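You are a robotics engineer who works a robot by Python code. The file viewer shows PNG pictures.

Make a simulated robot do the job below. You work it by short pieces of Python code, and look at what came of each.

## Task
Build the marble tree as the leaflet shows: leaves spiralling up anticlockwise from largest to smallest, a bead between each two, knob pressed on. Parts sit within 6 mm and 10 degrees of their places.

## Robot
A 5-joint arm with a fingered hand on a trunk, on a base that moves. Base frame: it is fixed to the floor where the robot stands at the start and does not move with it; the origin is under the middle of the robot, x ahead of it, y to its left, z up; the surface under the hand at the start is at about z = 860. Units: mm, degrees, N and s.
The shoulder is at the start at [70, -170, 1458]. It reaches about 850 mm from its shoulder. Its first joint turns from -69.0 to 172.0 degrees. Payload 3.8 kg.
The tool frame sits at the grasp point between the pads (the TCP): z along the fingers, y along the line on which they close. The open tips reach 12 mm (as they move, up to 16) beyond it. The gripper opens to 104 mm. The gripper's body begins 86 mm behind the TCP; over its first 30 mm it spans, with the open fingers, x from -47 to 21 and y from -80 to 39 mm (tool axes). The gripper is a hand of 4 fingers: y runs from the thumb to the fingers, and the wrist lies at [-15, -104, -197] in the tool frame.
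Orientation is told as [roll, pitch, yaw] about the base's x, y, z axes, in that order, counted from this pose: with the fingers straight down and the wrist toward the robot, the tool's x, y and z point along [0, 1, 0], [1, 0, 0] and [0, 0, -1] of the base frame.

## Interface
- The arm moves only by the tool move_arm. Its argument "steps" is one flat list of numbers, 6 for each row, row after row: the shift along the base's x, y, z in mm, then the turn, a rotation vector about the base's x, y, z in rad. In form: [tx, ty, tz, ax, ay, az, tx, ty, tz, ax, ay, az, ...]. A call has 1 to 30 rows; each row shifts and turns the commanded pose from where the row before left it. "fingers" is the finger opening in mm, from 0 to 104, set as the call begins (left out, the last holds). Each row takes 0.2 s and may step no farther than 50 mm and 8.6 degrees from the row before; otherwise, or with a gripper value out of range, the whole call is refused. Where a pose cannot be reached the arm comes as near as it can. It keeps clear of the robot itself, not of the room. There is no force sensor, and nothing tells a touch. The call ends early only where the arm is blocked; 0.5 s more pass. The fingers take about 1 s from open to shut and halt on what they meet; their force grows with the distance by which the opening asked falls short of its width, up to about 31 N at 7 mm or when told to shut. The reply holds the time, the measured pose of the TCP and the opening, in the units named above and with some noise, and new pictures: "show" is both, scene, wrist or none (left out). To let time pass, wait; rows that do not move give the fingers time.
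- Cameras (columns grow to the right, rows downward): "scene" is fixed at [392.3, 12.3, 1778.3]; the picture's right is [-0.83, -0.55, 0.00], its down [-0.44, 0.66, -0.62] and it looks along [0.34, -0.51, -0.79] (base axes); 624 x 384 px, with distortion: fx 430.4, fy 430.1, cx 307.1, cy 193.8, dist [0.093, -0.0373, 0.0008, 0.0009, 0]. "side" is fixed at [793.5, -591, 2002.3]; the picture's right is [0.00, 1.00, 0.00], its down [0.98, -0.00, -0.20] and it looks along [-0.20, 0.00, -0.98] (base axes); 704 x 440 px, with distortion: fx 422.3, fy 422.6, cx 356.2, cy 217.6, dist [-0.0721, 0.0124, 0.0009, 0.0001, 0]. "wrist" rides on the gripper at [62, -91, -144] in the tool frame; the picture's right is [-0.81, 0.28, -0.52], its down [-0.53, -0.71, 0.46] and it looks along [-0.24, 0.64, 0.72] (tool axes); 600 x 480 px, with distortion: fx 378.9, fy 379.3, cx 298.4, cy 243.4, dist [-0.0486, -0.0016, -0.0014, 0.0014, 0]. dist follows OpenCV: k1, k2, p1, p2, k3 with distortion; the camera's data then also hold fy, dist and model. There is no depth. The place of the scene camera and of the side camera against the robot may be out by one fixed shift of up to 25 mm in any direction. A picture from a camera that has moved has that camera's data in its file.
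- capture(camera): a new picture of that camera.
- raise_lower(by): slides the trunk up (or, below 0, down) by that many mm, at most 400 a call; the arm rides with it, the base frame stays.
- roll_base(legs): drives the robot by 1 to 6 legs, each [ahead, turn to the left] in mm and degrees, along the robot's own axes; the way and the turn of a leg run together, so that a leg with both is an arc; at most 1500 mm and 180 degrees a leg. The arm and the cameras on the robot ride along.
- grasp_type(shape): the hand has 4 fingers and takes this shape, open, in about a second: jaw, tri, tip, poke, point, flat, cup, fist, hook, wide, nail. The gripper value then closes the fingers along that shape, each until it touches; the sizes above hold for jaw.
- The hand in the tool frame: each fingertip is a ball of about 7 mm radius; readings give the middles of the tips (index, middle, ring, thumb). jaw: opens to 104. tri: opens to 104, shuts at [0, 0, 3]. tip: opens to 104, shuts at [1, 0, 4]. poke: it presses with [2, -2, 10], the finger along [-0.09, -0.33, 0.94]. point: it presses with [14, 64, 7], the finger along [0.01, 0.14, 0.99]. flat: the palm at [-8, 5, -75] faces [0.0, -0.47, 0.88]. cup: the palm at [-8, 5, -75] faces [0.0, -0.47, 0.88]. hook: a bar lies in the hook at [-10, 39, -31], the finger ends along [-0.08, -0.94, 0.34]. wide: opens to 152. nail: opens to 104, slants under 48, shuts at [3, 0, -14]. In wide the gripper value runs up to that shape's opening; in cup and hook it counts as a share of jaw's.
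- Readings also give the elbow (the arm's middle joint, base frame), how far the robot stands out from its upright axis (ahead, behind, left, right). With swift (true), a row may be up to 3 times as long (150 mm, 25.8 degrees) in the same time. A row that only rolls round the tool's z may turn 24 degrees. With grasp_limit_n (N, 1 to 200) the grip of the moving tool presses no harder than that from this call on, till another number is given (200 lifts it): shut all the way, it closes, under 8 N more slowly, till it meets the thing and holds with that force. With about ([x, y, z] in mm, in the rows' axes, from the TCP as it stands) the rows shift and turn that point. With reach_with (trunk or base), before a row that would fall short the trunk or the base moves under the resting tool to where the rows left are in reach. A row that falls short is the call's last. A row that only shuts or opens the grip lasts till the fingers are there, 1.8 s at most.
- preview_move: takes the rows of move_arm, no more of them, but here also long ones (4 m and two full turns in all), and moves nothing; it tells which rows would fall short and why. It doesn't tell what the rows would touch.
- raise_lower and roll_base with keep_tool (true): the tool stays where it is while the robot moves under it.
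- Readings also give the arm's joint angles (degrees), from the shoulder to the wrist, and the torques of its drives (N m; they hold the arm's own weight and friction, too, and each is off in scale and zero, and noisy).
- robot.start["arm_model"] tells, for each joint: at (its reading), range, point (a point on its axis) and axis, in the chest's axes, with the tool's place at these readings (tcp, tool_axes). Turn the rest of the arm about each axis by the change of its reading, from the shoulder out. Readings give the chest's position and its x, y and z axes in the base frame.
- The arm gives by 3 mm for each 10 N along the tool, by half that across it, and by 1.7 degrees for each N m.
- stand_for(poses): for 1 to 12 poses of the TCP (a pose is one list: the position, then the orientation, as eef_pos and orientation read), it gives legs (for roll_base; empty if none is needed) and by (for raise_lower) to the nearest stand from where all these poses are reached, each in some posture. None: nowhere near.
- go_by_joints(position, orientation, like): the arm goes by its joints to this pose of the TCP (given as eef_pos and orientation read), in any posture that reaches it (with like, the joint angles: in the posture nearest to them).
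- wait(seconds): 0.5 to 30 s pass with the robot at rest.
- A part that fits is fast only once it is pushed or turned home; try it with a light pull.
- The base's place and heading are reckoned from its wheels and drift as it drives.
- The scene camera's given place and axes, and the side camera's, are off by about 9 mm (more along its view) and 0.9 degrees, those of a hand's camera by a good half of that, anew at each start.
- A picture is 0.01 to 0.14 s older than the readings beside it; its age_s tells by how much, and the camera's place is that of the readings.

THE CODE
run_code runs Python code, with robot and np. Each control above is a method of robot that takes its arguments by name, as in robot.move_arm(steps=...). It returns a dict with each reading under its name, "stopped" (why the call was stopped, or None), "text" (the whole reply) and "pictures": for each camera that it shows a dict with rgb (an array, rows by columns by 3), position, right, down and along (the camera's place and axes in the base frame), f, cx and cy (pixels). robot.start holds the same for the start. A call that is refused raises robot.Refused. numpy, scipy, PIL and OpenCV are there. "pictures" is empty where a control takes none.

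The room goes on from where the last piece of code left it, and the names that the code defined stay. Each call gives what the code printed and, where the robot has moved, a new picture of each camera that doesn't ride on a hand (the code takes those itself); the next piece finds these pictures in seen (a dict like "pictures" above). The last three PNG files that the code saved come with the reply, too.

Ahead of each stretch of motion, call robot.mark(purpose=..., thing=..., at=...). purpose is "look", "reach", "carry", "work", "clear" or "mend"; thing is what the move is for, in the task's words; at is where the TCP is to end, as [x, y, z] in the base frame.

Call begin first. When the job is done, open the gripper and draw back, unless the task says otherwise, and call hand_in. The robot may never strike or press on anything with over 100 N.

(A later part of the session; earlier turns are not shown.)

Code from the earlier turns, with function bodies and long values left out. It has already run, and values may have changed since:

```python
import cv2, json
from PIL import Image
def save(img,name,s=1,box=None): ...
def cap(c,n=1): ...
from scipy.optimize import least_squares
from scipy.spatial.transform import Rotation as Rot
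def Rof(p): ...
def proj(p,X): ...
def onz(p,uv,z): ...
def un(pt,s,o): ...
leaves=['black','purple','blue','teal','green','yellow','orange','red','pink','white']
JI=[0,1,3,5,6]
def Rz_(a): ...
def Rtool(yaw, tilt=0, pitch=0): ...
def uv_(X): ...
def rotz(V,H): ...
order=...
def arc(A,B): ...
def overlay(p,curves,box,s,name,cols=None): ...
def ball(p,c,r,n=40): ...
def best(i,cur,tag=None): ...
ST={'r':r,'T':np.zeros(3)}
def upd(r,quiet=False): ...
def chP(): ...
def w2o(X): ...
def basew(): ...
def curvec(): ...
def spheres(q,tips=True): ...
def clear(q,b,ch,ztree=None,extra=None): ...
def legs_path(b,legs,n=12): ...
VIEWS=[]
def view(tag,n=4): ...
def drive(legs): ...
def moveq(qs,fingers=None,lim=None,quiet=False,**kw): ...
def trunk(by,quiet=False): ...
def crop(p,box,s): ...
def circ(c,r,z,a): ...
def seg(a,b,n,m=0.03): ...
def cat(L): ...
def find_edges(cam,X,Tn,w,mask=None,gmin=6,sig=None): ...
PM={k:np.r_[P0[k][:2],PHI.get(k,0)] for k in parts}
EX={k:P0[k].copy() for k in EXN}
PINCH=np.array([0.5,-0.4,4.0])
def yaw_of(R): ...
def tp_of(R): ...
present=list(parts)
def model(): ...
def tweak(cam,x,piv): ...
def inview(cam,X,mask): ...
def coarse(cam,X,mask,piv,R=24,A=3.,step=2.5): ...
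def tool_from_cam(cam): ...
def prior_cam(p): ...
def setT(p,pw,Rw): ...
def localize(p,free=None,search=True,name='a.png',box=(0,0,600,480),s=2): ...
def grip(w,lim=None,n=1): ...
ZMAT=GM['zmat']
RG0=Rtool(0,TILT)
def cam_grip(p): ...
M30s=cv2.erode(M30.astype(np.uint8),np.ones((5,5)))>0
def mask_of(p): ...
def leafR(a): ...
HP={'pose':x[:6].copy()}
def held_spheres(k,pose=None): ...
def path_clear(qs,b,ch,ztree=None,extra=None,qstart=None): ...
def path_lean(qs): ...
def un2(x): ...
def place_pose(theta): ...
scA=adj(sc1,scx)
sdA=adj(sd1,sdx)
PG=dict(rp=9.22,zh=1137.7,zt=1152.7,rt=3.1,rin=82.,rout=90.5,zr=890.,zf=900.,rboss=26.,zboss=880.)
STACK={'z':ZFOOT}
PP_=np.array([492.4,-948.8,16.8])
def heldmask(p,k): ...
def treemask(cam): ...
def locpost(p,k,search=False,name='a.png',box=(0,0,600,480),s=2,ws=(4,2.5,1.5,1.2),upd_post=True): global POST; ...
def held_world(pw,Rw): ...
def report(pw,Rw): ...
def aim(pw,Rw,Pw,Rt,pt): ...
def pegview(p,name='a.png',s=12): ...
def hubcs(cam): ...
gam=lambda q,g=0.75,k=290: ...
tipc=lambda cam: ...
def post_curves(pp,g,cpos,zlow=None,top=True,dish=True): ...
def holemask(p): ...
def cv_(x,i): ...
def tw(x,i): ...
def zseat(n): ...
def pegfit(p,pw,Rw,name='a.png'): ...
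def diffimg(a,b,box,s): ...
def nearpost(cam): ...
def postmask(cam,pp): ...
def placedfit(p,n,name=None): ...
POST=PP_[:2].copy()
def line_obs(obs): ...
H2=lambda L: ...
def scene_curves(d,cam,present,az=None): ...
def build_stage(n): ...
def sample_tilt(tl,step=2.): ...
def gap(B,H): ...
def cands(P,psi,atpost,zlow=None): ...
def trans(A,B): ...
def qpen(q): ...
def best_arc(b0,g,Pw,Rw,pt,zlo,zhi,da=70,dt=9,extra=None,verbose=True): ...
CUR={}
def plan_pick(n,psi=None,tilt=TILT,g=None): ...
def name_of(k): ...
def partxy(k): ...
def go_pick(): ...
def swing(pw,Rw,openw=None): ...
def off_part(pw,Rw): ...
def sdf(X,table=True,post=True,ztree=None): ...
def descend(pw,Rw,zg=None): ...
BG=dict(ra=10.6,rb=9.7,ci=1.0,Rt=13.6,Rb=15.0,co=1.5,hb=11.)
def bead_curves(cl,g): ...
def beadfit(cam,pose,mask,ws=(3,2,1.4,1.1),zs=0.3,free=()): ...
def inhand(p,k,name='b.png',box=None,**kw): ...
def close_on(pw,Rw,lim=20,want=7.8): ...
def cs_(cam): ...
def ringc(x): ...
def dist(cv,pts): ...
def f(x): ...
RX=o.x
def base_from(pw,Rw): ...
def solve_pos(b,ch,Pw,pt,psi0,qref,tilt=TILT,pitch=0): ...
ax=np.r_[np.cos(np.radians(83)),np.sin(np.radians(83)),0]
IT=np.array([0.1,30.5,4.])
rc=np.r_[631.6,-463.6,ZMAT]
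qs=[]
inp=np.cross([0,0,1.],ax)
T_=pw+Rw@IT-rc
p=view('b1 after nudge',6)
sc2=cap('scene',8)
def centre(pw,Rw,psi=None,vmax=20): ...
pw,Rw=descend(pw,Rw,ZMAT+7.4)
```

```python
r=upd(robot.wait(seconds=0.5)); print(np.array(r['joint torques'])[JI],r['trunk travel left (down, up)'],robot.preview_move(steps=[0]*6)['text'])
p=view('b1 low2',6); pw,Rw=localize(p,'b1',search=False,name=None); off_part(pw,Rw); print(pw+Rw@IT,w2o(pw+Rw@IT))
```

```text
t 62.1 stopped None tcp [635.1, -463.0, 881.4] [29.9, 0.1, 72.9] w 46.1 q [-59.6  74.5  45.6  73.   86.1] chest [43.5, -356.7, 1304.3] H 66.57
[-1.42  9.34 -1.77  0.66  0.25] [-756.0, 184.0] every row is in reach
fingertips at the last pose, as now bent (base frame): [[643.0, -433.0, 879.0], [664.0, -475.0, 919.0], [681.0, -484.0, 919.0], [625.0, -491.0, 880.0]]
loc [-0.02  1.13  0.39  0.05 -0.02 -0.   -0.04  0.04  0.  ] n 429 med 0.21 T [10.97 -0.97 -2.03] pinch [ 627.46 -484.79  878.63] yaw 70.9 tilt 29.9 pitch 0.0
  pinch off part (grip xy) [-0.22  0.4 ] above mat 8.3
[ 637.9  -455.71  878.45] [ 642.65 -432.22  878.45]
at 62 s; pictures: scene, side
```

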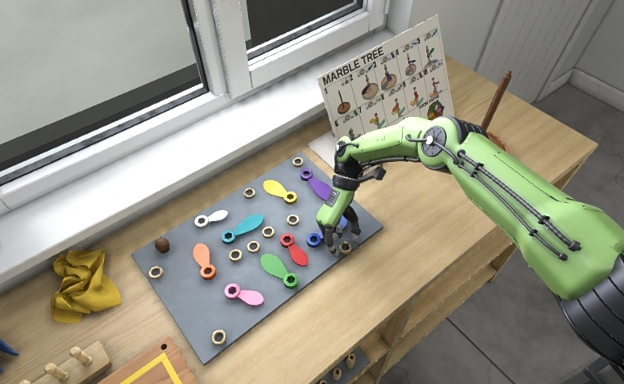

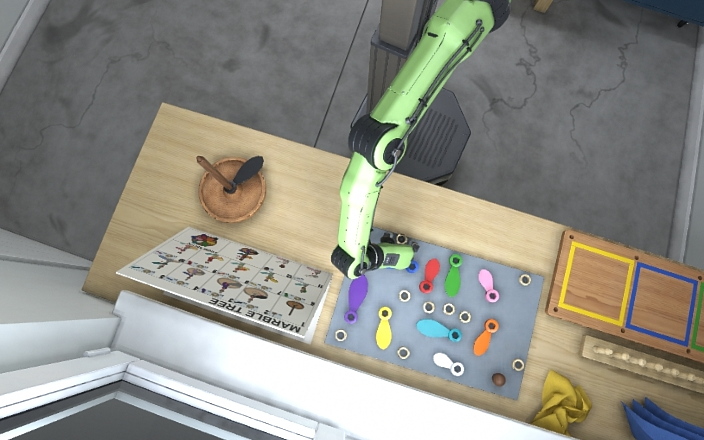

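```python
r=upd(robot.move_arm(steps=[0,0,-1.0,0,0,0]+[0]*6)); print(np.array(r['joint torques'])[JI])
p=view('b1 low3',6); pw,Rw=localize(p,'b1',search=False,name=None); off_part(pw,Rw); vlow=p
def after_close(k):
    p=view(k+' gripped',8)
    if k in present: present.remove(k)
    pw,Rw=localize(p,search=False,name=None)
    Rg=Rw@RG0.T; pp=pw+Rw@PINCH; h=14 if k in leaves else 11; c=Rg.T@(np.r_[partxy(k),ZMAT+h/2+(0.4 if k in leaves else 0)]-pp); c[0]=-0.4
    Rl=Rg.T@(leafR([PM[k][2],1,1]) if k in leaves else Rz_(yaw_of(Rw))); HP['pose']=np.r_[c,Rot.from_matrix(Rl).as_euler('ZYX',degrees=True)]; HP['k']=k; print('expected',HP['pose'])
    return p
if (pw+Rw@PINCH)[2]-ZMAT<8.0:
    r=grip(0,5); p=after_close('b1'); inhand(p,'b1',free=('ra','rb','Rb'))
    Image.fromarray(np.hstack([crop(gam(vlow,.7),(240,230,370,380),6),crop(gam(p,.7),(240,230,370,380),6)])).save('a.png')
```

```text
t 62.5 stopped None tcp [636.1, -461.3, 881.6] [29.8, 0.1, 72.9] w 46.1 q [-59.6  74.4  45.8  72.7  86. ] chest [43.7, -356.7, 1304.3] H 66.57
[-1.27  8.29 -1.84  0.66  0.19]
loc [-0.44 -0.71 -0.8  -0.02 -0.    0.01 -0.02  0.09  0.  ] n 433 med 0.2 T [10.49 -1.74 -2.03] pinch [ 627.57 -484.67  877.72] yaw 70.9 tilt 29.7 pitch 0.0
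  pinch off part (grip xy) [-0.14  0.29] above mat 7.4
t 64.2 stopped None tcp [636.1, -461.4, 881.6] [29.8, 0.0, 72.9] w 25.7 q [-59.6  74.4  45.7  72.7  86. ] chest [43.6, -356.7, 1304.3] H 66.57
tips [0.1, 17.5, 4.0] [-0.5, -23.6, 3.4] tq [-1.36, 8.89, 1.0, -2.09, 0.23, 0.69, 0.2]
loc [-0.12  0.09 -0.84 -0.04  0.01 -0.01  0.    0.    0.  ] n 406 med 0.2 T [10.45 -1.54 -2.04] pinch [ 627.54 -484.78  877.68] yaw 70.8 tilt 29.7 pitch -0.0
expected [-0.4  -0.27 -1.83 -0.   -0.    0.3 ]
{'ra': np.float64(10.78), 'rb': np.float64(9.46), 'Rb': np.float64(13.86)}
in hand [-2.83 -0.29 -1.86 -0.    0.04  0.86] med 0.14
at 64 s; pictures: scene, side, b.png, a.png
```

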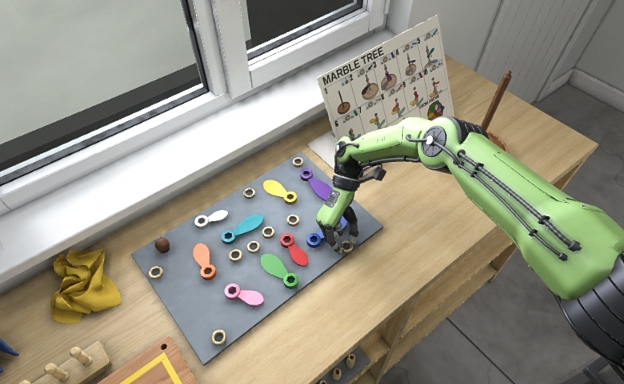

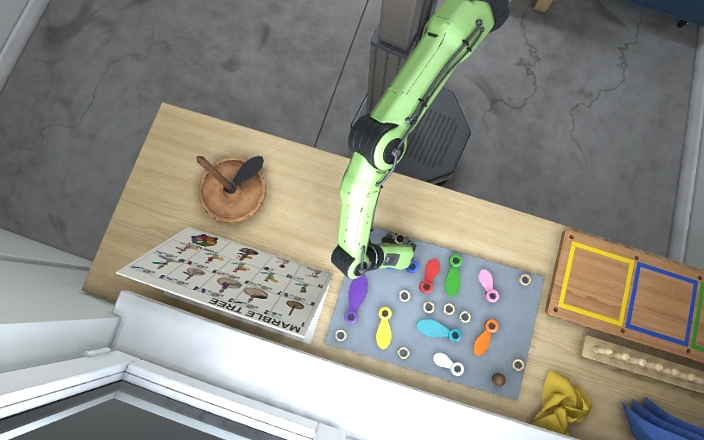

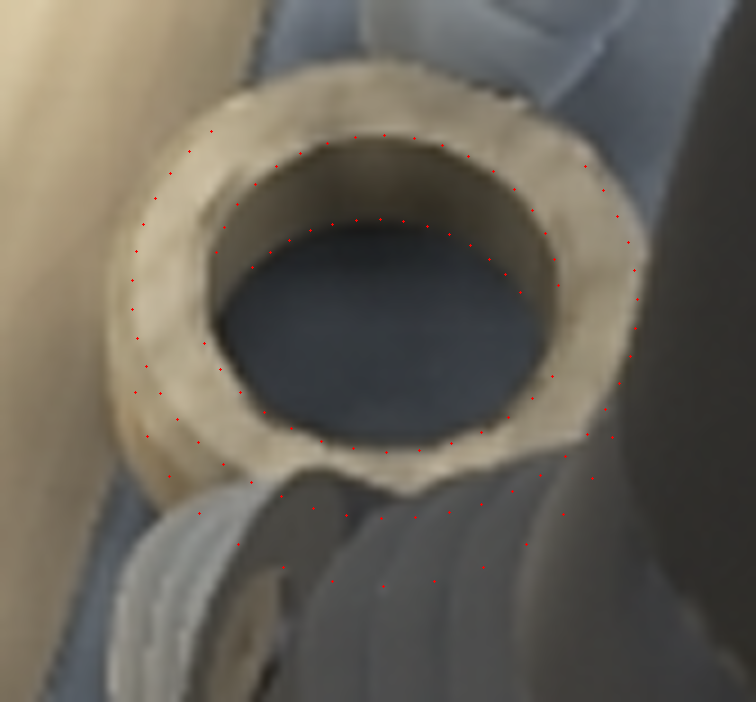

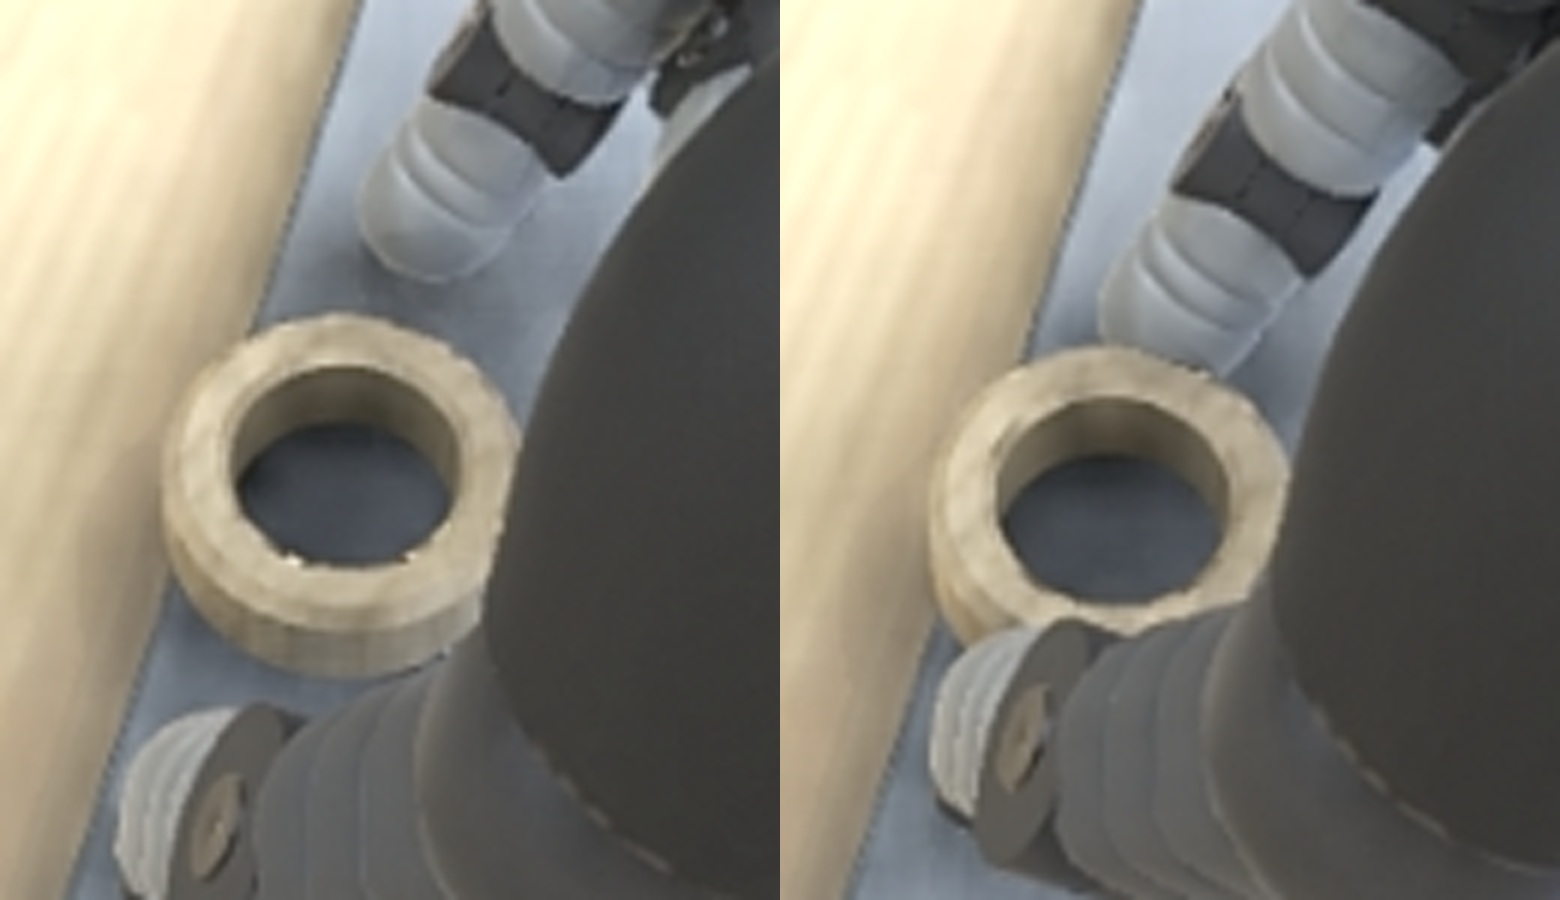

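```python
BG.update(ra=10.75,rb=9.55,Rb=15.0)
def theta_of(n):
    k=order[n]
    return PP_[2]+120+30*n if k in leaves else CUR['psi2']+HP['pose'][3]
def plan_place(g=None,psi=None,**kw):
    n,k=CUR['n'],CUR['k']
    if g is None: g=best(2*n+1,curvec(),CUR['tag'] if k in leaves else None)
    CUR['g2']=g; CUR['psi2']=g[9] if psi is None else psi; Rt,pt=place_pose(theta_of(n))
    o=best_arc(basew(),g,POST,Rt,pt,-319,-270,**kw); CUR['arc2']=o
    if o is None: print('no arc',arc(basew(),g)); return
    CUR['chest']=min(1486,1184-o[5]); ex=held_spheres(k); pa=legs_path(basew(),[o[1:3]],40); zt=STACK['z']+2
    print('place yaw %.1f tilt %.1f pitch %.1f'%(yaw_of(Rt),*tp_of(Rt)),'chest',round(CUR['chest']),'swing clear',round(path_clear([o[4]],basew(),CUR['chest'],zt,ex)),'lean',round(path_lean([o[4]])),'drive clear',round(min(clear(o[4],b,CUR['chest'],zt,ex) for b in pa)))
    X,rr=spheres(o[4],tips=False); X=rotz(X,o[3][2])+np.r_[o[3][:2],0]; low=zseat(n)+7-o[5]
    print('clear at seat',min((sdf(X+[0,0,c],table=False)-rr).min() for c in np.linspace(low,CUR['chest'],8)).round(),'chest low',round(low))
def lift():
    k=CUR['k']; robot.mark(purpose="carry",thing=name_of(k),at=[float(v) for v in np.r_[w2o(POST),zseat(CUR['n'])+11]])
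    trunk(CUR['chest']-chP()[2]); print(ST['r']['fingertips'][0],ST['r']['fingertips'][3]); p=view(k+' lifted',8); inhand(p,k); return p
plan_place(); p=lift()
```

```text
arc -53 -67.4 (resid 0) cost 2.4 q [-45. 108.  80.   6. 153.] z -297 [-314 -280] dq 3.5 gap 90
place yaw -40.0 tilt 29.1 pitch 0.0 chest 1481 swing clear 143 lean 7 drive clear 21
clear at seat 15.0 chest low 1215
t 66.8 stopped None tcp [637.8, -461.6, 1057.3] [30.1, 0.1, 72.9] w 25.7 q [-59.6  74.6  45.4  73.4  86.2] chest [44.0, -356.4, 1477.9] H 66.57
[0.1, 17.5, 4.0] [-0.5, -23.6, 3.4]
in hand [-2.81 -0.18 -2.2  -0.   -0.24 -1.  ] med 0.18
at 67 s; pictures: scene, side, b.png
```

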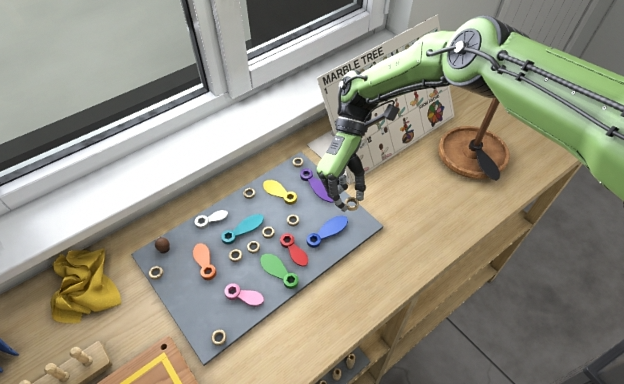

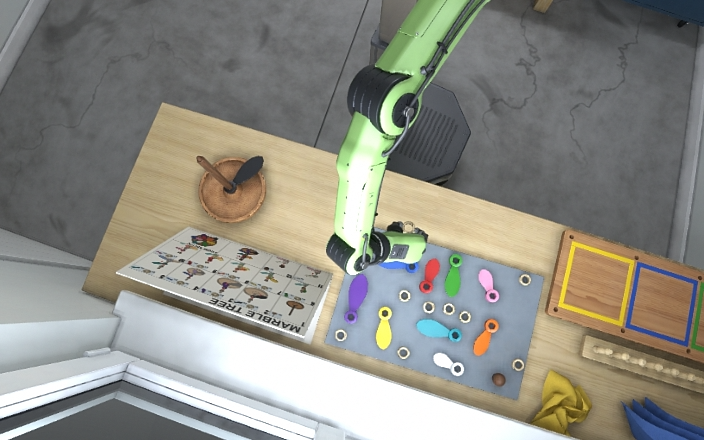

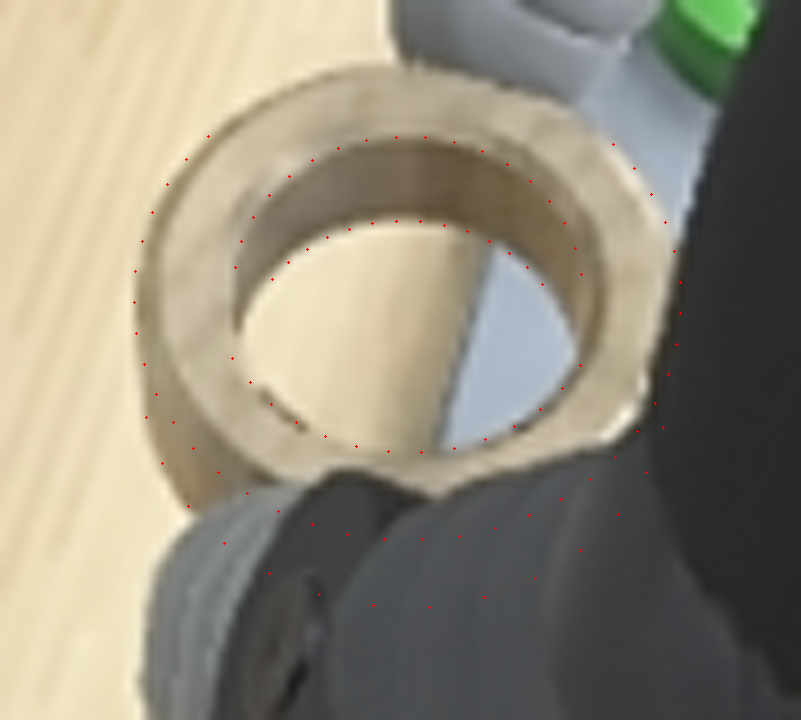

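```python
_locpost=locpost
def locpost(p,k,search=False,name='a.png',box=(0,0,600,480),s=2,ws=(4,2.5,1.5,1.2),upd_post=False):
    global POST
    cam0=prior_cam(p); piv=tool_from_cam(cam0)[0]; m0=mask_of(p)|heldmask(p,k); pres=list(present); cp=cam0['position']
    az={j:np.degrees(np.arctan2(*(cp[:2]-PM[j][:2])[::-1])) for j in pres}
    fixed=cat(list(scene_curves(model(),cam0,pres,az).values())+LEAFLET)
    near=(piv+tool_from_cam(cam0)[1]@PINCH)[2]<1160 and k is not None
    def groups(x):
        pp=PP_+np.r_[x[6:8],0]; cs=post_curves(pp,PG,cp,zlow=STACK['z'],top=not near); G=[]
        if 'peg' in cs: a=np.degrees(np.arctan2(*(cp[:2]-PP_[:2])[::-1])); cs['peg']=circ(pp,PG['rt'],PG['zt'],a+180+np.linspace(-80,80,9))
        if any(j[0]!='r' for j in cs): G.append(('post',cat([c for j,c in cs.items() if j[0]!='r'])))
        return G+[('rim',cat([cs['rin'],cs['rout']])),('fixed',fixed)]
    x=np.zeros(8)
    if search:
        G=groups(x); Xs=[]
        for nm,(X,T) in G:
            X=X[inview(cam0,X,m0 if nm=='post' else m0|treemask(cam0))]; Xs.append(X[::len(X)//160+1])
        x[:6],_=coarse(cam0,np.concatenate(Xs),m0,piv,R=search if search>1 else 26,step=2.)
    for w in ws:
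        cam=tweak(cam0,x,piv); pm_=postmask(cam,PP_+np.r_[x[6:8],0]); tm=treemask(cam); G=groups(x)
        E=[find_edges(cam,*c,w,m0 if nm=='post' else m0|pm_|tm,gmin=4) for nm,c in G]; e,n,ok=[np.concatenate(a) for a in zip(*E)]
        sgm=np.concatenate([np.full(len(c[0]),{'post':.4,'rim':.8,'fixed':1.2}[nm]) for nm,c in G])
        f=lambda x:np.r_[(((proj(tweak(cam0,x,piv),np.concatenate([c[0] for nm,c in groups(x)]))-e)*n).sum(1)/sgm)[ok],x/[20,20,0.7,0.08,0.08,2,1.5,1.5]]
        o=least_squares(f,x,loss='cauchy' if w<4 else 'soft_l1',max_nfev=12); x=o.x
    cam=tweak(cam0,x,piv); X=np.concatenate([c[0] for nm,c in groups(x)]); uv=proj(cam,X[inview(cam,X,m0)])
    if upd_post: PP_[:2]+=x[6:8]; POST=PP_[:2].copy()
    else: cam=tweak(cam,np.r_[-x[6:8],0,0,0,0],piv)     # express the hand relative to the post
    pw,Rw=tool_from_cam(cam); setT(p,pw,Rw); p['cam']=cam; p['toolw']=(pw,Rw)
    print('locpost',x,'n',[(nm,int(e_[2].sum())) for (nm,c),e_ in zip(G,E)],'med',round(np.median(np.abs(o.fun[:-8]*sgm[ok])),2),'T',ST['T'])
    if name: overlay(p,[uv],box,s,name)
    if k: report(pw,Rw)
    return pw,Rw
LEAFLET=[]
def to_post():
    k=CUR['k']; o=CUR['arc2']
    moveq([o[4]]); drive(CUR.get('legs') or [o[1:3]]); CUR['legs']=None
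    p=view(k+' at post',10); inhand(p,k,name=None); pw,Rw=locpost(p,k,search=True); print('base',basew(),'planned',o[3]); return pw,Rw
HP['pose'][4:]*=0.3; plan_place(CUR['g2']); pw,Rw=to_post()
```

```text
arc -45 -67.4 (resid -0) cost 2.3 q [-44. 105.  80.   8. 152.] z -300 [-317 -283] dq 3.5 gap 90
place yaw -40.0 tilt 30.3 pitch -0.1 chest 1484 swing clear 144 lean 6 drive clear 21
clear at seat 16.0 chest low 1218
t 69.6 stopped None tcp [749.4, -101.0, 1185.0] [30.4, 0.4, 29.4] w 25.6 q [-44.6 105.9  79.5   8.1 152.5] chest [43.6, -356.5, 1478.3] H 66.57
t 73.1 stopped None tcp [510.6, -935.2, 1184.1] [30.2, 0.4, -38.5] w 25.6 q [-44.8 105.8  79.8   7.7 152.4] chest [7.3, -379.1, 1481.2] H -1.24
in hand [-2.13 -0.13 -2.21 -0.    0.88 -0.98] med 0.14
locpost [ 7.51  4.22  3.3  -0.29 -0.    2.92 -0.82 -0.63] n [('post', 58), ('rim', 63), ('fixed', 14)] med 0.24 T [-29.12 -22.23   0.88]
  part: off post (grip xy) [1.15 3.8 ] z mid 1181.4 yaw,pitch,roll [-37.58   1.12  -1.08] | hand yaw -37.6 tilt 29.9 pitch -0.2
base [ -15.98 -401.17   -0.36] planned [   5.6  -380.84   -2.9 ]
at 73 s; pictures: scene, side, a.png
```

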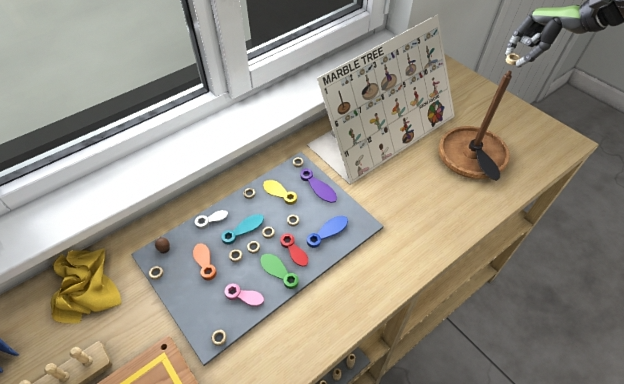

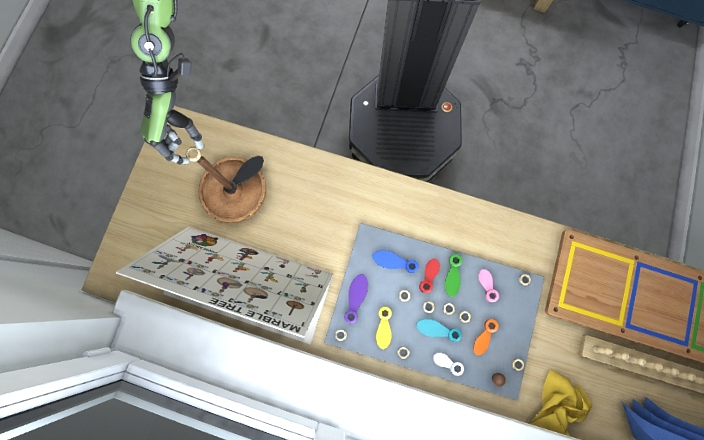

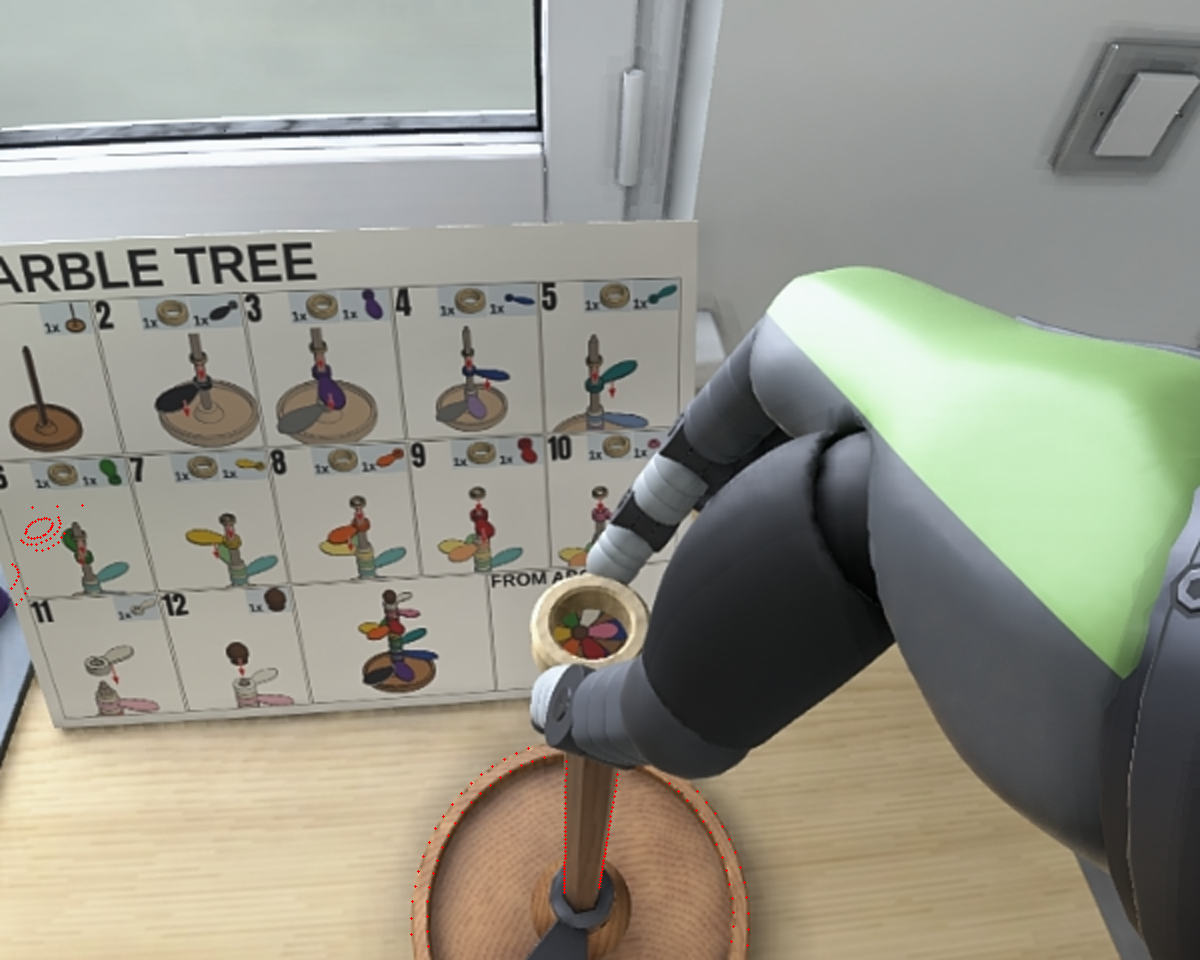

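```python
vb1=VIEWS[-1]; ST['T']=np.array([10.45,-1.5,-2.04])
LC=np.array([EX[k] for k in('L4','L3','L2','L1')]); print(uv_(LC))
def lcorn(x):
    a=np.radians(x[3]); e1=np.array([-np.cos(a),-np.sin(a),0]); nrm=np.array([np.sin(a),-np.cos(a),0]); l=np.radians(x[4]); e2=nrm*np.sin(l)+np.array([0,0,np.cos(l)])
    return np.array([x[:3],x[:3]+x[5]*e1,x[:3]+x[5]*e1+x[6]*e2,x[:3]+x[6]*e2])
def ledges(x): c=lcorn(x); return [seg(c[i],c[(i+1)%4],28) for i in range(4)]
LX=np.r_[LC[0],72.9,30.3,421,303]
tagv={v['tag']:v for v in VIEWS}
vs=[(tagv[t]['cam'],mask_of(tagv[t])|(heldmask(tagv[t],None))) for t in('start','black lifted','black hover','black after','black sliding','black seated','black at post','black over post')]+[(scA,None),(sdA,None)]
# first guess for the new view from the leaflet's corners and the post's foot
cam0=prior_cam(vb1); piv=tool_from_cam(cam0)[0]
o=least_squares(lambda x:np.r_[(proj(tweak(cam0,x,piv),np.r_[lcorn(LX)[[0,2]],[[*POST,911.]]])-np.array(H2([(55,727),(697,221),(583,897)]))).ravel(),x/[30,30,.7,.08,.08,3]],np.zeros(6)); print(o.x,o.fun[:6])
x=np.r_[LX,o.x,np.zeros(6)]; x0=x.copy(); mb=M30s|heldmask(vb1,'b1')
def cs_b(x): cs=post_curves(PP_,PG,cam0['position'],zlow=913,top=False); return [cat(ledges(x[:7])),cs['side'],cat([cs['rin'],cs['rout']])]
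for w in(4,2.5,1.5,1.2):
    E=[find_edges(c,*cat(ledges(x[:7])),w,m,gmin=5) for c,m in vs]; cb=tweak(cam0,x[7:13],piv); mm=postmask(cb,PP_)|treemask(cb)
    Eb=[np.concatenate(a) for a in zip(*[find_edges(cb,*c,w,mb|(mm if i==2 else False),gmin=4) for i,c in enumerate(cs_b(x))])]
    def f(x):
        X=cat(ledges(x[:7]))[0]; r=[(((proj(c,X)-e)*n).sum(1)/(.8 if m is not None else 1.5))[ok] for (c,m),(e,n,ok) in zip(vs,E)]
        e,n,ok=Eb; r.append((((proj(tweak(cam0,x[7:13],piv),cat(cs_b(x))[0])-e)*n).sum(1)/.6)[ok])
        return np.r_[np.concatenate(r),(x-x0)[:7]/[3,3,3,1,1,4,4],x[7:13]/[30,30,.7,.08,.08,3],x[13:]]
    o=least_squares(f,x,loss='cauchy',max_nfev=12); x=o.x
print(x[:7],x[7:13],np.median(np.abs(o.fun))); LX=x[:7].copy(); LEAFLET=ledges(LX); cb=tweak(cam0,x[7:13],piv)
overlay(vb1,[proj(cb,cat(cs_b(x))[0])],(0,90,400,480),3,'a.png'); report(*tool_from_cam(cb))
overlay(tagv['black sliding'],[proj(tagv['black sliding']['cam'],cat(LEAFLET)[0])],(400,0,600,480),2,'b.png')
```

```text
[[ 883.58 -427.86  865.26]
 [ 879.91 -848.77  868.81]
 [1031.65 -850.07 1128.69]
 [1036.49 -429.61 1127.21]]
[11.54  2.09  0.2  -0.02 -0.    1.49] [ 0.65  0.79  0.39 -1.09 -0.86  0.1 ]
[ 720.29 -667.29  866.77   72.6    30.13  422.62  301.21] [ 8.88  4.44  2.37 -0.26  0.07  0.93] 0.26633829839288703
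  part: off post (grip xy) [1.73 3.92] z mid 1180.5 yaw,pitch,roll [-39.58   1.19  -1.1 ] | hand yaw -39.6 tilt 29.9 pitch -0.3
at 73 s; pictures: a.png, b.png
```

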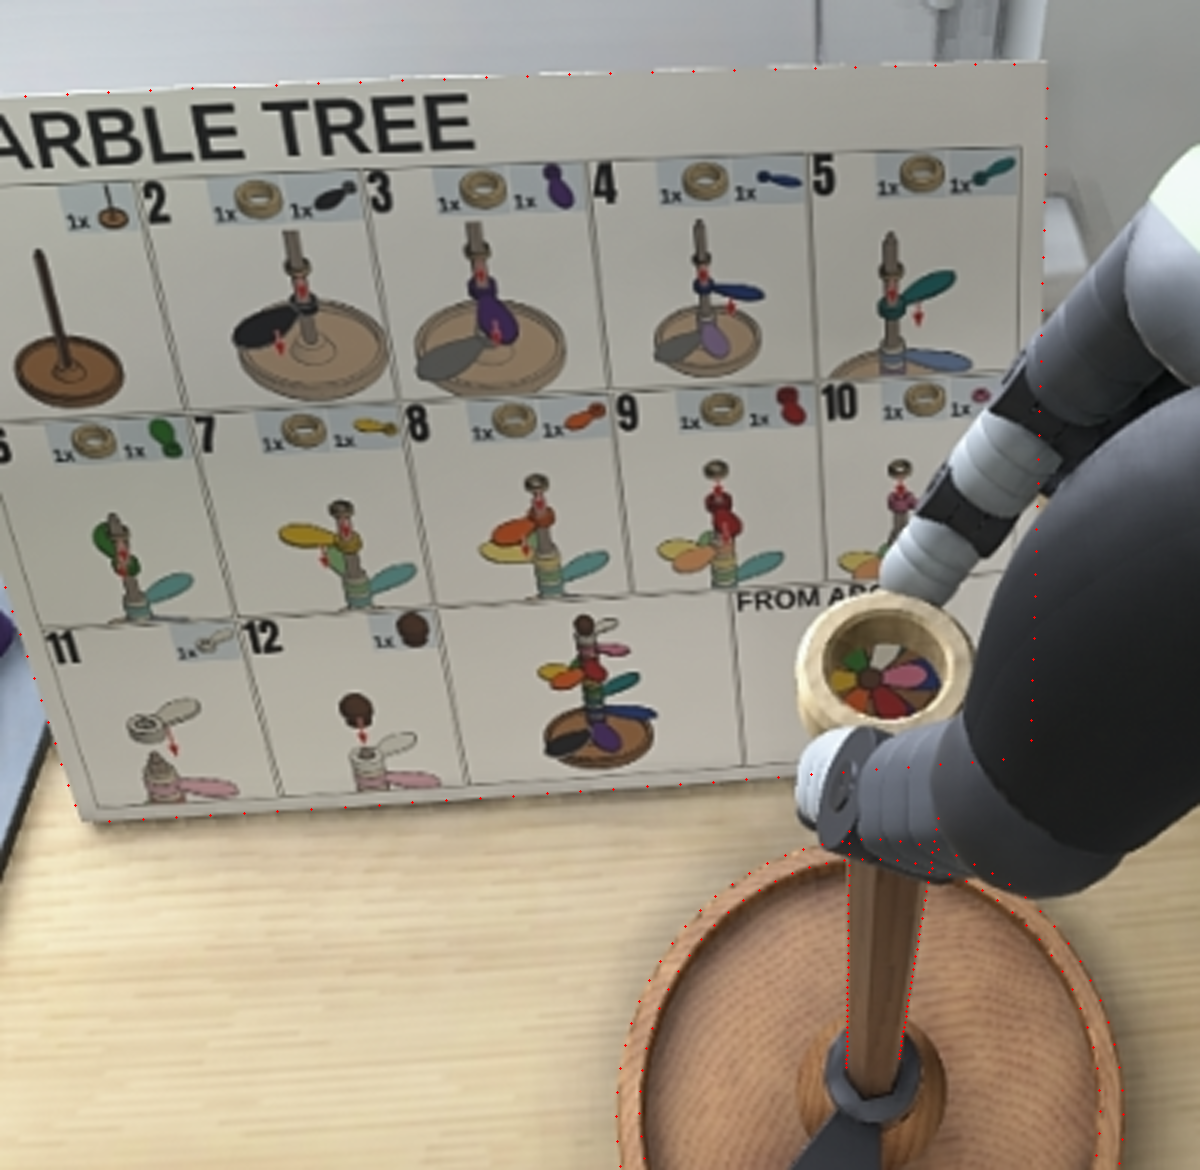

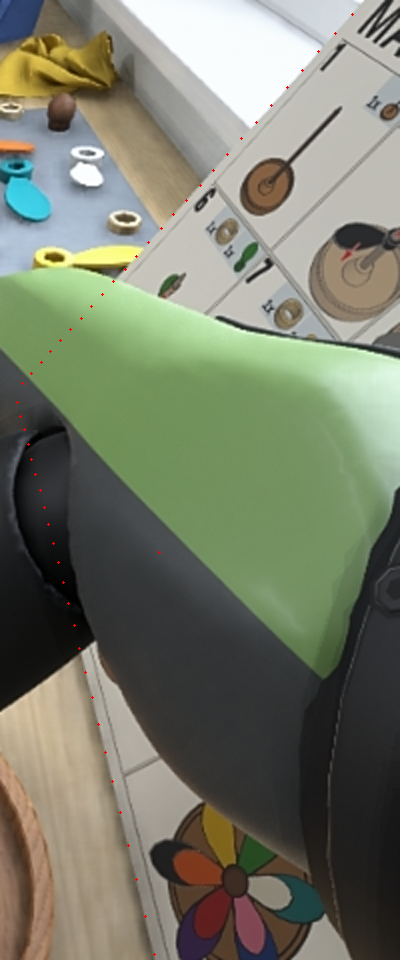

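```python
def leafletmask(cam):
    m=np.zeros((480,600),np.uint8); c=lcorn(LX); g=np.linspace(0,1,7)
    for a0,a1 in zip(g,g[1:]):
        for b0_,b1_ in zip(g,g[1:]):
            X=np.array([c[0]+a*(c[1]-c[0])+b*(c[3]-c[0]) for a,b in((a0,b0_),(a1,b0_),(a1,b1_),(a0,b1_))]); cc=(X-cam['position'])@Rof(cam).T
            if cc[:,2].min()>30 and (np.hypot(cc[:,0],cc[:,1])/cc[:,2]).max()<1.9: cv2.fillConvexPoly(m,cv2.convexHull(proj(cam,X).astype(np.int32)),1)
    return cv2.dilate(m,np.ones((9,9)))>0
def locpost(p,k,search=False,name='a.png',box=(0,0,600,480),s=2,ws=(4,2.5,1.5,1.2),upd_post=False):
    global POST
    cam0=prior_cam(p); piv=tool_from_cam(cam0)[0]; m0=mask_of(p)|heldmask(p,k); pres=list(present); cp=cam0['position']
    az={j:np.degrees(np.arctan2(*(cp[:2]-PM[j][:2])[::-1])) for j in pres}
    fixed=cat(list(scene_curves(model(),cam0,pres,az).values())); lf=cat(LEAFLET)
    near=(piv+tool_from_cam(cam0)[1]@PINCH)[2]<1160 and k is not None
    def groups(x):
        pp=PP_+np.r_[x[6:8],0]; g={**PG,'rp':PG['rp']+x[8],'rin':PG['rin']+x[9],'rout':PG['rout']+x[10]}; cs=post_curves(pp,g,cp,zlow=STACK['z'],top=not near); G=[]
        if 'peg' in cs: a=np.degrees(np.arctan2(*(cp[:2]-PP_[:2])[::-1])); cs['peg']=circ(pp,PG['rt'],PG['zt'],a+180+np.linspace(-80,80,9))
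        if any(j[0]!='r' for j in cs): G.append(('post',cat([c for j,c in cs.items() if j[0]!='r'])))
        return G+[('rim',cat([cs['rin'],cs['rout']])),('fixed',fixed),('leaflet',lf)]
    def masks(cam,x):
        m1=m0|postmask(cam,PP_+np.r_[x[6:8],0])|treemask(cam); return {'post':m0,'rim':m1,'leaflet':m1,'fixed':m1|leafletmask(cam)}
    x=np.zeros(11)
    if search:
        mk_=masks(cam0,x); Xs=[]
        for nm,(X,T) in groups(x): X=X[inview(cam0,X,mk_[nm])]; Xs.append(X[::len(X)//140+1])
        x[:6],_=coarse(cam0,np.concatenate(Xs),m0,piv,R=search if search>1 else 26,step=2.)
    for w in ws:
        cam=tweak(cam0,x,piv); mk_=masks(cam,x); G=groups(x)
        E=[find_edges(cam,*c,w,mk_[nm],gmin=4) for nm,c in G]; e,n,ok=[np.concatenate(a) for a in zip(*E)]
        sgm=np.concatenate([np.full(len(c[0]),{'post':.4,'rim':.9,'fixed':1.2,'leaflet':1.5}[nm]) for nm,c in G])
        def f(x):
            r=(((proj(tweak(cam0,x,piv),np.concatenate([c[0] for nm,c in groups(x)]))-e)*n).sum(1)/sgm)[ok]
            return np.r_[np.sign(r)*np.sqrt(np.log1p(r*r)) if w<4 else r/np.sqrt(np.sqrt(1+r*r)),x/[20,20,0.6,0.08,0.08,2,1.5,1.5,.25,.6,.6]]
        o=least_squares(f,x,max_nfev=12); x=o.x
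    cam=tweak(cam0,x,piv); X=np.concatenate([c[0] for nm,c in groups(x)]); uv=proj(cam,X[ok])
    if upd_post: PP_[:2]+=x[6:8]; POST=PP_[:2].copy()
    else: cam=tweak(cam,np.r_[-x[6:8],0,0,0,0],piv)
    pw,Rw=tool_from_cam(cam); setT(p,pw,Rw); p['cam']=cam; p['toolw']=(pw,Rw)
    print('locpost',x,'n',[int(e_[2].sum()) for e_ in E],'med',round(np.median(np.abs(o.fun[:-11]*sgm[ok])),2),'T',ST['T'])
    if name: overlay(p,[uv],box,s,name)
    if k: report(pw,Rw)
    return pw,Rw
pw,Rw=locpost(vb1,'b1',search=True,name=None)
def beadhole(p):
    m=np.ones((480,600),np.uint8); ps=HP['pose']; X=circ([0,0],9.3,5.5,np.arange(0,360,20))[0]@leafR(ps[3:]).T+ps[:3]; cv2.fillConvexPoly(m,proj(cam_grip(p),X).round().astype(np.int32),0); return (m>0)|M30s
def pegfit(p,pw,Rw,name='b.png'):
    cam=p['cam']; az=np.degrees(np.arctan2(*(cam['position'][:2]-POST)[::-1])); c=POST.copy(); m=holemask(p) if HP['k'] in leaves else beadhole(p)
    cv=lambda c:circ(c,PG['rt'],PG['zt'],az+180+np.linspace(-95,95,25))
    for w in(3,2,1.3):
        e,n,ok=find_edges(cam,*cv(c),w,m,gmin=4); o=least_squares(lambda c:np.r_[(((proj(cam,cv(c)[0])-e)*n).sum(1)/.4)[ok],(c-POST)/2],c,loss='cauchy'); c=o.x
    h,R=held_world(pw,Rw); print('  peg: n',ok.sum(),'part off peg (grip xy)',rotz(h[:2]-c,-yaw_of(Rw)))
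    if name: overlay(gam(p,.65),[proj(cam,cv(c)[0])],(260,270,335,350),9,name)
    return c
def level_pose(pw,Rw):
    n,k=CUR['n'],CUR['k']; keep=HP['pose'].copy()
    if k not in leaves: HP['pose'][4:]*=0.5; CUR['psi2']=yaw_of(Rw)
    out=place_pose(theta_of(n)); HP['pose']=keep; return out
def over_post(pw,Rw,target=None,zmin=1160):
    Rt,pt=level_pose(pw,Rw); q,z=aim(pw,Rw,POST if target is None else target,Rt,pt); print('aim',q,z)
    assert q is not None and z>zmin
    moveq([q],vmax=15,nmin=2); k=CUR['k']; p=view(k+' over',8); inhand(p,k,name=None); return locpost(p,k,name=None)
def to_peg(pw,Rw):
    k=CUR['k']; c,R=held_world(pw,Rw); assert np.linalg.norm(c[:2]-POST)<2.6
    trunk(1149-c[2]); p=view(k+' peg',10); inhand(p,k,name=None); pw,Rw=locpost(p,k,name=None); CUR['peg']=pegfit(p,pw,Rw); return pw,Rw
pw,Rw=over_post(pw,Rw); pw,Rw=to_peg(pw,Rw)
```

```text
locpost [ 9.3   3.77  1.1  -0.15  0.03  0.95 -0.25 -0.01 -0.08  0.07 -0.71] n [59, 64, 0, 63] med 0.28 T [ 4.26 -5.77 -1.09]
  part: off post (grip xy) [2.66 3.84] z mid 1179.3 yaw,pitch,roll [-39.55   1.23  -0.99] | hand yaw -39.6 tilt 30.0 pitch -0.3
aim [-43.79 103.84  80.33   7.11 150.37] 1175.771097978319
t 73.7 stopped None tcp [508.9, -937.0, 1180.6] [30.4, -0.2, -38.5] w 26.2 q [-44.1 104.2  80.3   7.  150.7] chest [7.3, -378.8, 1480.9] H -1.19
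in hand [-2.13 -0.16 -2.22 -0.    0.94 -1.26] med 0.16
locpost [-1.81  1.08  0.78 -0.1   0.02 -0.05 -0.53  0.31 -0.09  0.   -0.96] n [57, 64, 0, 64] med 0.25 T [ 3.84 -4.56 -1.14]
  part: off post (grip xy) [0.09 0.41] z mid 1175.7 yaw,pitch,roll [-39.62   0.63  -0.97] | hand yaw -39.6 tilt 30.3 pitch 0.3
t 74.7 stopped None tcp [506.1, -936.4, 1153.9] [30.5, -0.2, -38.4] w 26.7 q [-44.  104.1  80.3   7.2 150.7] chest [7.3, -379.5, 1454.4] H -1.19
in hand [-2.19 -0.03 -2.13 -0.    0.5  -0.8 ] med 0.17
locpost [ 1.18  0.28  0.8  -0.14  0.04 -0.04  0.17 -0.11 -0.03 -0.12 -0.51] n [48, 59, 0, 58] med 0.26 T [ 5.52 -3.82 -1.18]
  part: off post (grip xy) [-0.67  0.81] z mid 1149.3 yaw,pitch,roll [-39.55   0.23  -0.41] | hand yaw -39.6 tilt 30.4 pitch 0.3
  peg: n 25 part off peg (grip xy) [0.4  0.99]
at 75 s; pictures: scene, side, b.png
```

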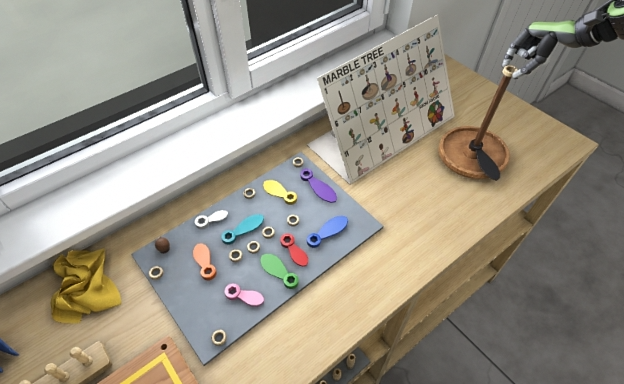

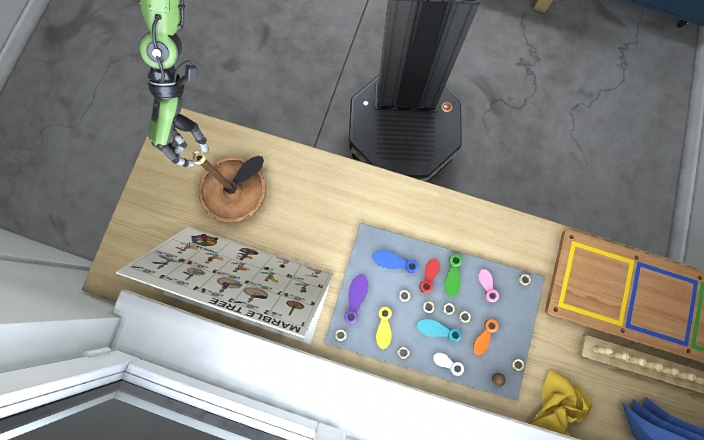

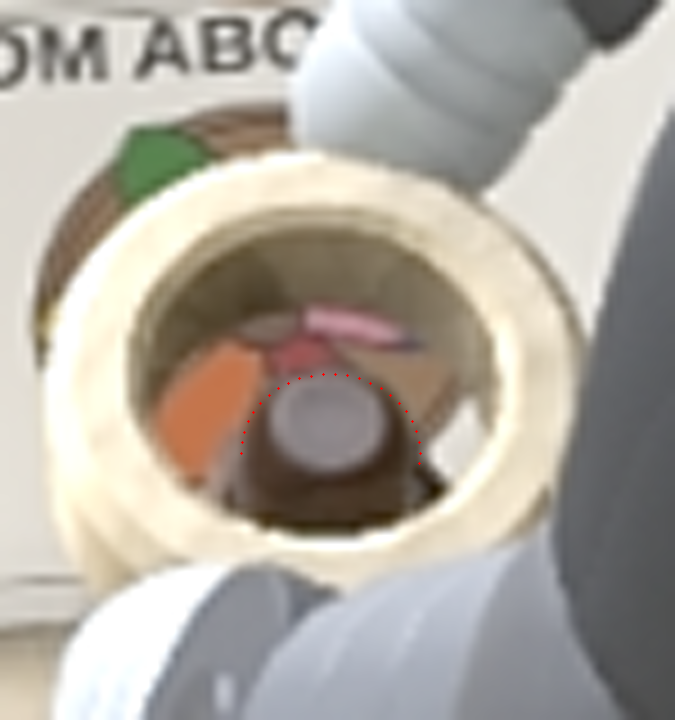

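```python
import inspect
names=['view','trunk','drive','grip','moveq','localize','locpost','plan_pick','go_pick','swing','centre','descend','after_close','inhand','plan_place','lift','to_post','over_post','to_peg','aim','held_world','report','pegfit','placedfit','place_pose']
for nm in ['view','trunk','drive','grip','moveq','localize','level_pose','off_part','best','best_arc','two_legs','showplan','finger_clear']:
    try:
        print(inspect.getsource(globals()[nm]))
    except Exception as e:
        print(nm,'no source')
p=view('b1 peg2',10); inhand(p,'b1',name=None); pw,Rw=locpost(p,'b1',name=None); CUR['peg']=pegfit(p,pw,Rw); print(CUR['peg']-POST)
```

```text
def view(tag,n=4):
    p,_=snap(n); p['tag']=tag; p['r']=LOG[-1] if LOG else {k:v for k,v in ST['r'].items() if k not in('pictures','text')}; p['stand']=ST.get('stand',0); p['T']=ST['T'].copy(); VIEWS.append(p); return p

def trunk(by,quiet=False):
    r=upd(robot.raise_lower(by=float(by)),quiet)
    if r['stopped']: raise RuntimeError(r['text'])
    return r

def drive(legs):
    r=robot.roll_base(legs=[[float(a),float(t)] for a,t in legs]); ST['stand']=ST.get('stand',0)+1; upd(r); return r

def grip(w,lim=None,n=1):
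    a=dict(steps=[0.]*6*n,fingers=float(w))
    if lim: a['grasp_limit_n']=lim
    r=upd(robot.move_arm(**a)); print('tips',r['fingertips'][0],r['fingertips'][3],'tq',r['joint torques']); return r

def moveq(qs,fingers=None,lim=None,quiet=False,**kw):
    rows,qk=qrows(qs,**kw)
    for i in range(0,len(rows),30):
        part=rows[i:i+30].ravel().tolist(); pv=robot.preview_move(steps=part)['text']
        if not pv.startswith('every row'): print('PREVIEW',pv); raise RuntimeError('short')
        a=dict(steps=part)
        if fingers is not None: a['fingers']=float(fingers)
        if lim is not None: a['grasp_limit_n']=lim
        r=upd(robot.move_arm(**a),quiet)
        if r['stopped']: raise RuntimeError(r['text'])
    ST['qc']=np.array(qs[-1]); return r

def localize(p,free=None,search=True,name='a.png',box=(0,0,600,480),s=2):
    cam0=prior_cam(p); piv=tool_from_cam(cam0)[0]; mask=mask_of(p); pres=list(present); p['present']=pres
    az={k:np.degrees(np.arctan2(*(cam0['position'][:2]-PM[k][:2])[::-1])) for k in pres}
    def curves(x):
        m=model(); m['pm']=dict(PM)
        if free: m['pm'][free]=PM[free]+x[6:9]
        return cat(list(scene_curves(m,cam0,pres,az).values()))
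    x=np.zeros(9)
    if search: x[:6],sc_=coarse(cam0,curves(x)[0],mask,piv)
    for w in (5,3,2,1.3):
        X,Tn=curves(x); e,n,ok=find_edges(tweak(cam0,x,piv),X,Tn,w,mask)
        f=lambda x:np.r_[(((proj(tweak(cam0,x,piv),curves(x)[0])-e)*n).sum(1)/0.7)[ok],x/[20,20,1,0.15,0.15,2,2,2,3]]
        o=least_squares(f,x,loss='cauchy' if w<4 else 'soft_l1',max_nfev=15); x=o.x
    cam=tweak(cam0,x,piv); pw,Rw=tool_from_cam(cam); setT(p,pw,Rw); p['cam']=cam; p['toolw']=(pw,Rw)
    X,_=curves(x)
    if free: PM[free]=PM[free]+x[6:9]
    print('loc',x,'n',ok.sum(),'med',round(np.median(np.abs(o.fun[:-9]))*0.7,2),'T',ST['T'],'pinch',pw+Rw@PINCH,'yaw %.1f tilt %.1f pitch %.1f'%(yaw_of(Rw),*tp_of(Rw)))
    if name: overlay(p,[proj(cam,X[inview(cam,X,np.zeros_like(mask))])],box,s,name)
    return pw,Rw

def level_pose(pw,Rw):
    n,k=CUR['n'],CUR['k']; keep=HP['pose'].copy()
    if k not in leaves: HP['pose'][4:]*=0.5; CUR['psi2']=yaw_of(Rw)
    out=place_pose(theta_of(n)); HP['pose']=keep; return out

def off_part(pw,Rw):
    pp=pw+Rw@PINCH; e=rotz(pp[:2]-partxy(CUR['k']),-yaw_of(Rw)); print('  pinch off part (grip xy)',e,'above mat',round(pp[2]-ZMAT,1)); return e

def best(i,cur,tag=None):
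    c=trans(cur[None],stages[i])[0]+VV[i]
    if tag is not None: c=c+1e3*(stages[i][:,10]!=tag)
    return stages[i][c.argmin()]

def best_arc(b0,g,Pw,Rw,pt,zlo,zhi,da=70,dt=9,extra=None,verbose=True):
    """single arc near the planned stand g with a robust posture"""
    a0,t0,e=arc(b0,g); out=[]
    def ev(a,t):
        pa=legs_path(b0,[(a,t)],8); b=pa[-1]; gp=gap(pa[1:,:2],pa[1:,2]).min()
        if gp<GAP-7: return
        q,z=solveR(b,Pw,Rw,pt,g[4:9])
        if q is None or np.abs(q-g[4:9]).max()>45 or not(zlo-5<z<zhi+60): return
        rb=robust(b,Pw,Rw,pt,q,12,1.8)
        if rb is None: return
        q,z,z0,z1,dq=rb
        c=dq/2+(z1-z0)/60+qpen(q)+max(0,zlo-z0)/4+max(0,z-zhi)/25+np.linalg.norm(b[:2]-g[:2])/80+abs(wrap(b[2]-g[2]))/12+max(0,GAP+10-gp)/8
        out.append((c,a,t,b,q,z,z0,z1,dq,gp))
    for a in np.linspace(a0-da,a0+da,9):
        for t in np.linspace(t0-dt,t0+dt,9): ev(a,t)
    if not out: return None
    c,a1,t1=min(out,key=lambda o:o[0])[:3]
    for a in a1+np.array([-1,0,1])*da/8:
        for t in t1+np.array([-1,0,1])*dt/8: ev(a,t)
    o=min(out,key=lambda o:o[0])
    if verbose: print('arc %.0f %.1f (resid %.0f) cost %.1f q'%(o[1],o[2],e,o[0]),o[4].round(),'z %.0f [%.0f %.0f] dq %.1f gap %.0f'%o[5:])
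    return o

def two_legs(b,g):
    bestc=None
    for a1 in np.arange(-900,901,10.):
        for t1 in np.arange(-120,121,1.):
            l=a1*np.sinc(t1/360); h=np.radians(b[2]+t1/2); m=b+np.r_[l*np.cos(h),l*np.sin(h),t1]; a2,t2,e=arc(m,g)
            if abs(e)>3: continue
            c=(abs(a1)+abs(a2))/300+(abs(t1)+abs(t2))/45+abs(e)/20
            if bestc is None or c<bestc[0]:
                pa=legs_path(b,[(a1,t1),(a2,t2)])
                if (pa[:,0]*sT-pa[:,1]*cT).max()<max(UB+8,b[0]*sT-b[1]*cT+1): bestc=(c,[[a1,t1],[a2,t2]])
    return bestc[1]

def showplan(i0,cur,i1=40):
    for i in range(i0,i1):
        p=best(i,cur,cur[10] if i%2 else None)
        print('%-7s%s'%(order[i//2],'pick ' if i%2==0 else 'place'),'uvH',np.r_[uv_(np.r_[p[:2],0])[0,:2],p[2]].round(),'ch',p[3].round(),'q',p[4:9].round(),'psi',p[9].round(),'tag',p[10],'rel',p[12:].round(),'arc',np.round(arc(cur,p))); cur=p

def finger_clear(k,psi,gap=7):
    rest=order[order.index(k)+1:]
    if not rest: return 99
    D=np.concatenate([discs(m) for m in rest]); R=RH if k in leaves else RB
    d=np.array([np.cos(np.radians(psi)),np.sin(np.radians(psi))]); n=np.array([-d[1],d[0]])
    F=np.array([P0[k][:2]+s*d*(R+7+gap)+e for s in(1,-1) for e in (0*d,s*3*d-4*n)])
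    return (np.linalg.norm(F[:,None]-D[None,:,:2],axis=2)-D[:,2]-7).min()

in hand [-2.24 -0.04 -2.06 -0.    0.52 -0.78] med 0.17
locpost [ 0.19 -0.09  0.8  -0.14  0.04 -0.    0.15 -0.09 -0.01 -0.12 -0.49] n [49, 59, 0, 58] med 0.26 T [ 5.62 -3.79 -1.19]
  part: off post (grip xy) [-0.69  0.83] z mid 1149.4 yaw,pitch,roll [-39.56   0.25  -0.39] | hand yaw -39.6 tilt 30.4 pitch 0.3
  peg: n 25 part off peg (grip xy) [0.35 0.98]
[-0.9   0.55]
at 75 s; pictures: b.png
```

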